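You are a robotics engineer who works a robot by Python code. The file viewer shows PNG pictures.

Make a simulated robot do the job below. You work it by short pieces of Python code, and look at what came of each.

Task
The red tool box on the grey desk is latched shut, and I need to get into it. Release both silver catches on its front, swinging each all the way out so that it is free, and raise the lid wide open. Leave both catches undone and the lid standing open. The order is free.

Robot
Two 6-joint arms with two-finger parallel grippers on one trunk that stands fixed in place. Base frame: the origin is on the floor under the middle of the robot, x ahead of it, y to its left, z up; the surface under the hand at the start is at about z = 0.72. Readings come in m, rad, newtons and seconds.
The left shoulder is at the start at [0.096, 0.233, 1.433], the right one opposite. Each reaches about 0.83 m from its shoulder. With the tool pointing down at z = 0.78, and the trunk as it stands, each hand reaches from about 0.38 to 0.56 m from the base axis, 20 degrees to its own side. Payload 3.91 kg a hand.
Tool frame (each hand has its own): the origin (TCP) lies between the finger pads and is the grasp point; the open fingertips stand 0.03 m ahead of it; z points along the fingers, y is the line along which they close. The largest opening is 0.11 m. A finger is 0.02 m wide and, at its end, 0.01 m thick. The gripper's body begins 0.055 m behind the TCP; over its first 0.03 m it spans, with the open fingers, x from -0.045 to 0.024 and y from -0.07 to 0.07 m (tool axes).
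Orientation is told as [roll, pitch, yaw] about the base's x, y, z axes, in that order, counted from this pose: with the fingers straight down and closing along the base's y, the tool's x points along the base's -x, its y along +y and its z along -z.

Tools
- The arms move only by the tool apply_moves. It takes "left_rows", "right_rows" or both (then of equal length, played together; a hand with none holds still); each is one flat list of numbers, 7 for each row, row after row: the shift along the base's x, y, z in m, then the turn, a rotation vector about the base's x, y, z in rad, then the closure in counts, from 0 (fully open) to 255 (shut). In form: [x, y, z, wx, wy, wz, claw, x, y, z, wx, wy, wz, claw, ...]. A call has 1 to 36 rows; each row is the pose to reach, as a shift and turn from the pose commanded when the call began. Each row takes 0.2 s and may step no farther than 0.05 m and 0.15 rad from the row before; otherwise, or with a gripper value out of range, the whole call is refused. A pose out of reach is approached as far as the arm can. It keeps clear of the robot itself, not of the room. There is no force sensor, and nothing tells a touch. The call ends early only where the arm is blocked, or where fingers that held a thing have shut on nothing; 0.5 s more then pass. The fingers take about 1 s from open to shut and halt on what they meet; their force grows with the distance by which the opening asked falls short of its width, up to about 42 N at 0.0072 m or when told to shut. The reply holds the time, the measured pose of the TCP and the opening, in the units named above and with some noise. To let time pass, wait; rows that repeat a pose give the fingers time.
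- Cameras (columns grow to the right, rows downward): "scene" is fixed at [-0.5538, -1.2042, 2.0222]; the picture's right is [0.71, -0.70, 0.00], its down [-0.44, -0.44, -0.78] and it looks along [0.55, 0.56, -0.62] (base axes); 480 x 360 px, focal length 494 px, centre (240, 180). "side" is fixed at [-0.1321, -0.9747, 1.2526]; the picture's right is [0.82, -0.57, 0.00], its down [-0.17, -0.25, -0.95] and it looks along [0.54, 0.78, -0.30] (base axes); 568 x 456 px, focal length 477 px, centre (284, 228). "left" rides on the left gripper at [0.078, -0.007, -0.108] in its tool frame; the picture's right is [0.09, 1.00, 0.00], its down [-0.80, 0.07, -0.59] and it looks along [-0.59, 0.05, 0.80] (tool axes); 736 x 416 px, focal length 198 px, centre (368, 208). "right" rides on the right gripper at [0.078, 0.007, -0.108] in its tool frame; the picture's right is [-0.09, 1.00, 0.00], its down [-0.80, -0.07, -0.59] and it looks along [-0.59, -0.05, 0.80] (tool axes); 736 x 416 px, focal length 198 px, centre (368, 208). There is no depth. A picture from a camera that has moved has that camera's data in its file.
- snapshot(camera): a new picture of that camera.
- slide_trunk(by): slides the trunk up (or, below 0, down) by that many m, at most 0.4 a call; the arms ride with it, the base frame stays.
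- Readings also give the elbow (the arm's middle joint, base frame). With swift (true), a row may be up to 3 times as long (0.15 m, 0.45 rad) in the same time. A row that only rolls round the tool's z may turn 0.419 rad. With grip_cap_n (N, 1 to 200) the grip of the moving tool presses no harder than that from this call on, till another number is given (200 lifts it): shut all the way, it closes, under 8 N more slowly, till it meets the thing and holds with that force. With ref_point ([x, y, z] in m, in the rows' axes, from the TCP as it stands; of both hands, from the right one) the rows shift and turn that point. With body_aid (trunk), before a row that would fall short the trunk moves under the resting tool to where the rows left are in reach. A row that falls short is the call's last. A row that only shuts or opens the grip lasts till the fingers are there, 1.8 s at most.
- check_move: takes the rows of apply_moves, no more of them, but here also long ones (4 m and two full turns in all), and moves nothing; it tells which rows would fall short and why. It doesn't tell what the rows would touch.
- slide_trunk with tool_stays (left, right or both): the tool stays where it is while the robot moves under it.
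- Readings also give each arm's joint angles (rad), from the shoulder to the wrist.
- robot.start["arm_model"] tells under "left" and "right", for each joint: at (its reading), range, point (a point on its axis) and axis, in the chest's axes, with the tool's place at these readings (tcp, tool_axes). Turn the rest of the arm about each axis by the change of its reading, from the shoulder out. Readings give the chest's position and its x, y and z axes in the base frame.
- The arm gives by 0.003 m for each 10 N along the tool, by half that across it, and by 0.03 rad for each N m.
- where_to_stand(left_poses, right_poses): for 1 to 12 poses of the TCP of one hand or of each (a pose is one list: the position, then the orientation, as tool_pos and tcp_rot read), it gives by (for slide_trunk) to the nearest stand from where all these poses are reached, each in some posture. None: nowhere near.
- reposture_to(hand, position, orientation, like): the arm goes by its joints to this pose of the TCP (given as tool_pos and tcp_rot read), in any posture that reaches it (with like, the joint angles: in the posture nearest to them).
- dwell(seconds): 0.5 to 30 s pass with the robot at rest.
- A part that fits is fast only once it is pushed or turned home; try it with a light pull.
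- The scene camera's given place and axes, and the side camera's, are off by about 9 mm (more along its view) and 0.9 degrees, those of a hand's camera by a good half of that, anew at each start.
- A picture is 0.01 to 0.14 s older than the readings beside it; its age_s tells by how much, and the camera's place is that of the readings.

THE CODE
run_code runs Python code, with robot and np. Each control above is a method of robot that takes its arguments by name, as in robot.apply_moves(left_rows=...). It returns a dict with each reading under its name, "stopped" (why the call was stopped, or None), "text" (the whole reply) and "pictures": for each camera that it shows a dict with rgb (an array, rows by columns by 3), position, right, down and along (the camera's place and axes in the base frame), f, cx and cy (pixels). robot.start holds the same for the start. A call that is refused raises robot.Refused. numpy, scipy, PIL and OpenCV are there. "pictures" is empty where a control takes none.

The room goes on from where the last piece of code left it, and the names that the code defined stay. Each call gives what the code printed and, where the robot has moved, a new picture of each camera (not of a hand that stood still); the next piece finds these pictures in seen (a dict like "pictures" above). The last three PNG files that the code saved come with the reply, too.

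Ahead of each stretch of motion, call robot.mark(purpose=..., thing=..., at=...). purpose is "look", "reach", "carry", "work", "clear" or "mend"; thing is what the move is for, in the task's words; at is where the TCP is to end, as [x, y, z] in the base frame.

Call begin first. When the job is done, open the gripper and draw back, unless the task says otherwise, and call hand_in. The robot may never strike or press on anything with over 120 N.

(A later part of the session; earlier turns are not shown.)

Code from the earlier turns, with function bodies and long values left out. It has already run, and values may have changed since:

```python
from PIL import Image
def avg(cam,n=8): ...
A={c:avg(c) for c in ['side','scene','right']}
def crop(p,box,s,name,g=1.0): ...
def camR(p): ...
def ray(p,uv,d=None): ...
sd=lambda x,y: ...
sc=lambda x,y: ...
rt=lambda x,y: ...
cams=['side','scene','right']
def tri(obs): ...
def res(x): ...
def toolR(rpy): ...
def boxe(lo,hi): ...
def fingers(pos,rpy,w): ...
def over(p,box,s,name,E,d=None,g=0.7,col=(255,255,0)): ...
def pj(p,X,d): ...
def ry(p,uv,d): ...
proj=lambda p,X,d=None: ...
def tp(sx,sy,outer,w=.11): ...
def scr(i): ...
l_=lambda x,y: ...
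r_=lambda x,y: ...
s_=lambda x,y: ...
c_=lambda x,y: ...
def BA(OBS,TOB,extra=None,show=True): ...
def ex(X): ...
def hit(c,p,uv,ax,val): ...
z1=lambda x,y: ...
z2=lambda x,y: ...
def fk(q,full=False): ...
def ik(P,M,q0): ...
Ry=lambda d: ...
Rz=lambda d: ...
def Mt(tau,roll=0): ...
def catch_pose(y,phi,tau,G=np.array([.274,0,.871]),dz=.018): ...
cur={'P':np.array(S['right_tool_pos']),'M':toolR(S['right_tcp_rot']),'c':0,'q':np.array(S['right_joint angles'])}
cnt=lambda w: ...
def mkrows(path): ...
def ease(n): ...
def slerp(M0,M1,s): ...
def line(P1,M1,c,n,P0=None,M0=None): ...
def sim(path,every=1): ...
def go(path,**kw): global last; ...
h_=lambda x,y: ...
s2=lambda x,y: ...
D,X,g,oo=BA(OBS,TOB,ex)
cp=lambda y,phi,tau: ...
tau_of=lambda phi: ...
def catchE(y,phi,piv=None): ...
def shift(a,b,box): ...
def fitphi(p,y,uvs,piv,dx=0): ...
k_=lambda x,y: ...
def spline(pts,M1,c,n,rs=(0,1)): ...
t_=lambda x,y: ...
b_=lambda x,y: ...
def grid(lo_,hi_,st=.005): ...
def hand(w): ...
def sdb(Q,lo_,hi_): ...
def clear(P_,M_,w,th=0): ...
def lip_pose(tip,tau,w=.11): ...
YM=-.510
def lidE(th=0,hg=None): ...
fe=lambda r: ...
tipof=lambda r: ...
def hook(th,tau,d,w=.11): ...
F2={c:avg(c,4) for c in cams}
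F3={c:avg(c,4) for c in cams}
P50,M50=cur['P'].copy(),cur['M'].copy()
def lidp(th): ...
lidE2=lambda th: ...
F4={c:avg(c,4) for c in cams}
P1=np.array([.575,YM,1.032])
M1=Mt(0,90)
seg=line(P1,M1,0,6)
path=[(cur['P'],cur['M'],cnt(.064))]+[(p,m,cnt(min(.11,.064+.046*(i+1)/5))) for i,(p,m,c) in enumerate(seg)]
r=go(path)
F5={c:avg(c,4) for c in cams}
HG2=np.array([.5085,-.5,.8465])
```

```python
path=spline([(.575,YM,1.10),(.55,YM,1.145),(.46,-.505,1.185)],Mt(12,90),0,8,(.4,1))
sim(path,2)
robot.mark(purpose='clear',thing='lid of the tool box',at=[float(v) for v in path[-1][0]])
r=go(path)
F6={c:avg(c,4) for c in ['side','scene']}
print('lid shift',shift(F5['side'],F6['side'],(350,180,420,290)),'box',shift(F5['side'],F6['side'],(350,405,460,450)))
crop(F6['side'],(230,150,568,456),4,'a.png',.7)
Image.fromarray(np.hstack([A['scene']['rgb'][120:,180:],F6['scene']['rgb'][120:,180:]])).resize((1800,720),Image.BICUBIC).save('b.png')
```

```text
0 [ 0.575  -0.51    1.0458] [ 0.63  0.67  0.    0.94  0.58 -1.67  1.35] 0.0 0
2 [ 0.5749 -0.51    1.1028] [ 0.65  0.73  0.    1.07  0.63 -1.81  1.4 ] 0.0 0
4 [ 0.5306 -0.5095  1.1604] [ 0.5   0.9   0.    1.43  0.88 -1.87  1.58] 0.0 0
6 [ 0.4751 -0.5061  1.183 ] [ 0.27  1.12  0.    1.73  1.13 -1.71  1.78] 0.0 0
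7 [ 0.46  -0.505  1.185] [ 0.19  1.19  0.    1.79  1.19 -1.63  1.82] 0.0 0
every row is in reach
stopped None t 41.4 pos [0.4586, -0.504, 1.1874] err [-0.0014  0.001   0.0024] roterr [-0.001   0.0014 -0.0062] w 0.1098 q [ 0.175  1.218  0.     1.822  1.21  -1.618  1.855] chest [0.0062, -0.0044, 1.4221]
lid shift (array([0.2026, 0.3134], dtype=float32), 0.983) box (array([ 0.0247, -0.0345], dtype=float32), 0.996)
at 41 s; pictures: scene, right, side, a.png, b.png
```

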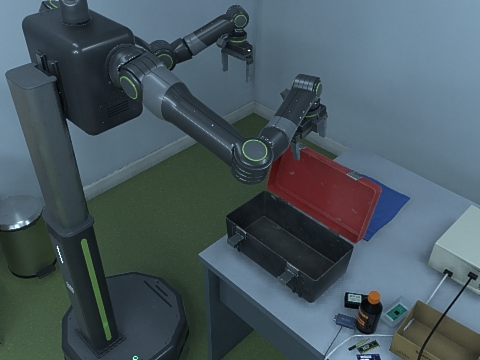

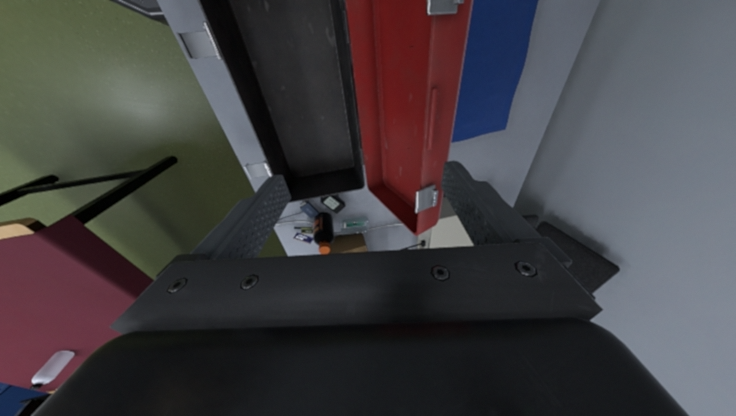

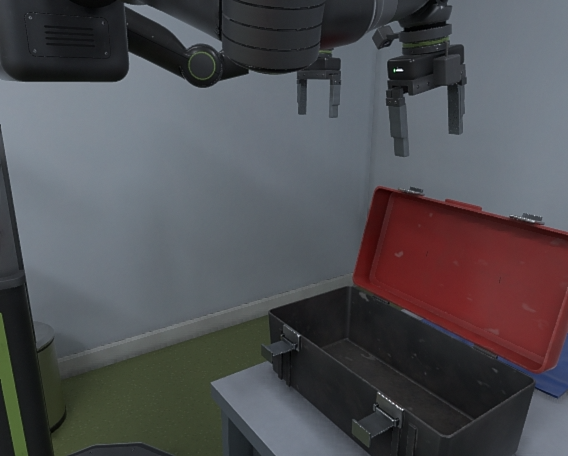

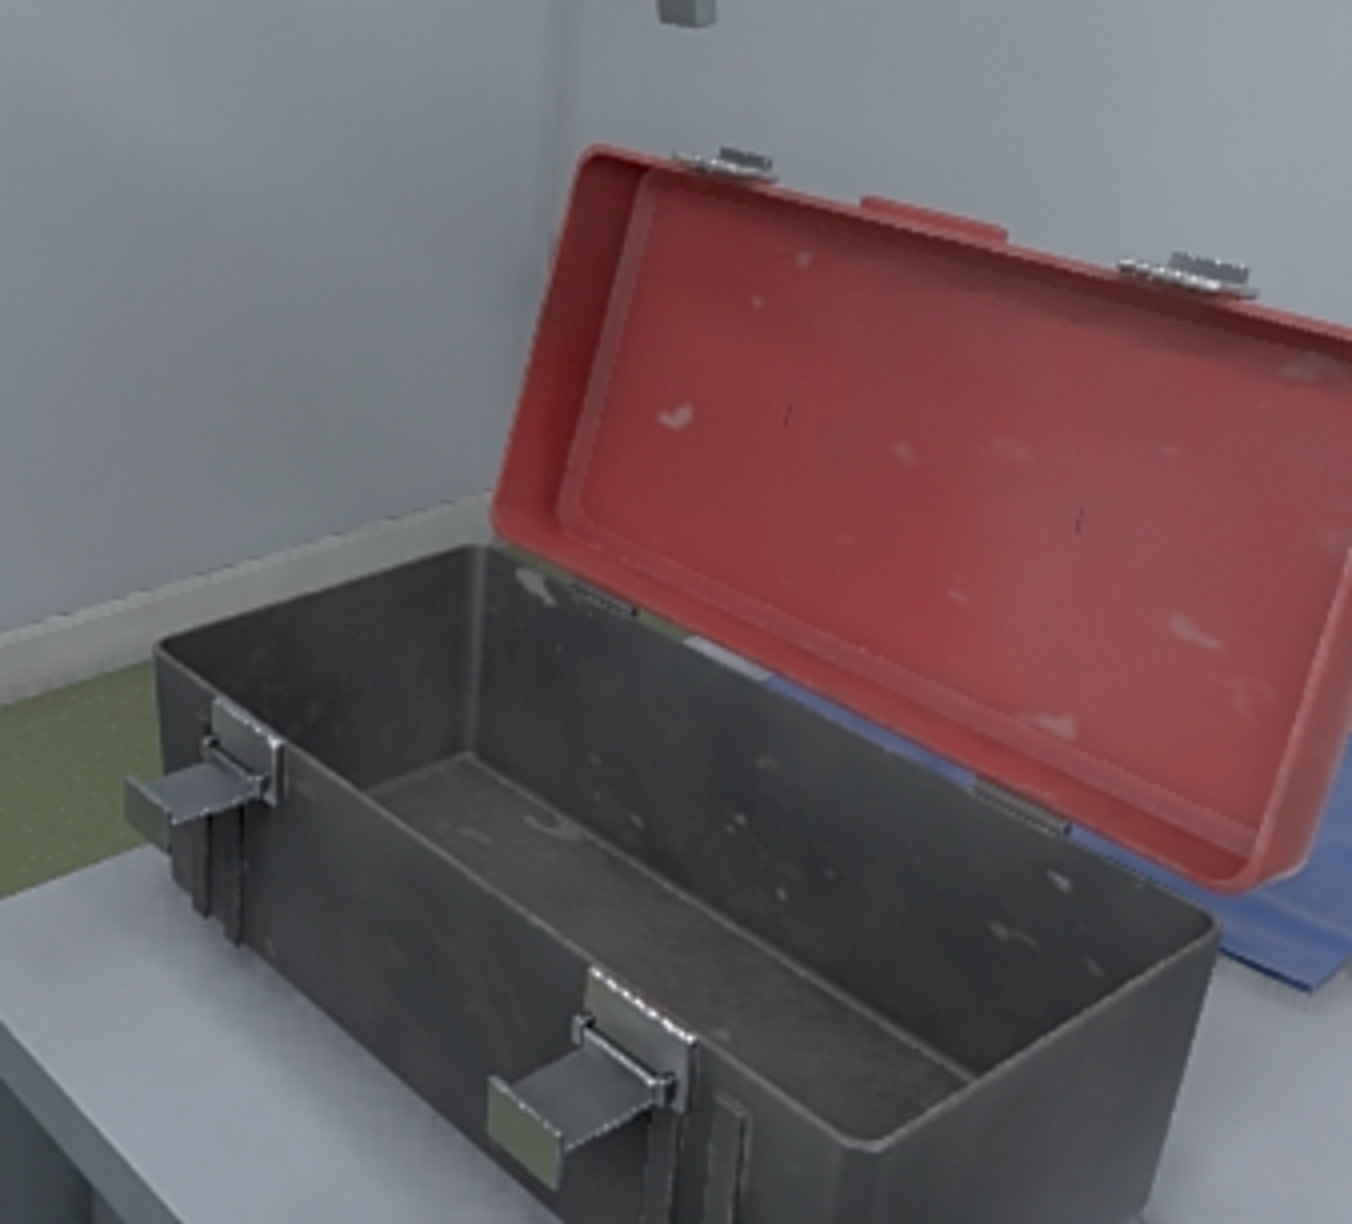

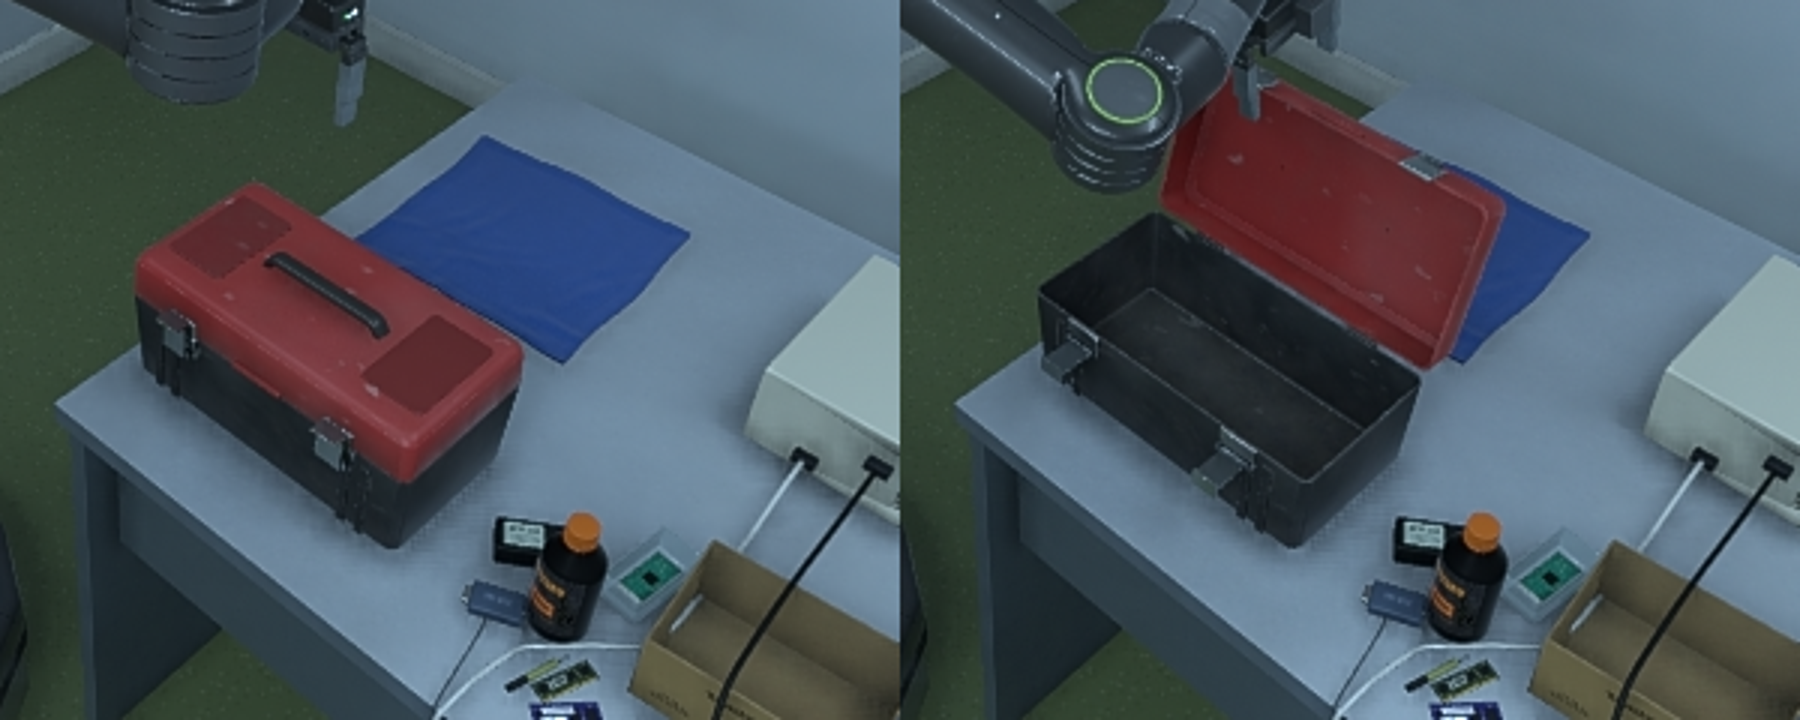

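Request:
hand_in()

```text
Handed in.
```

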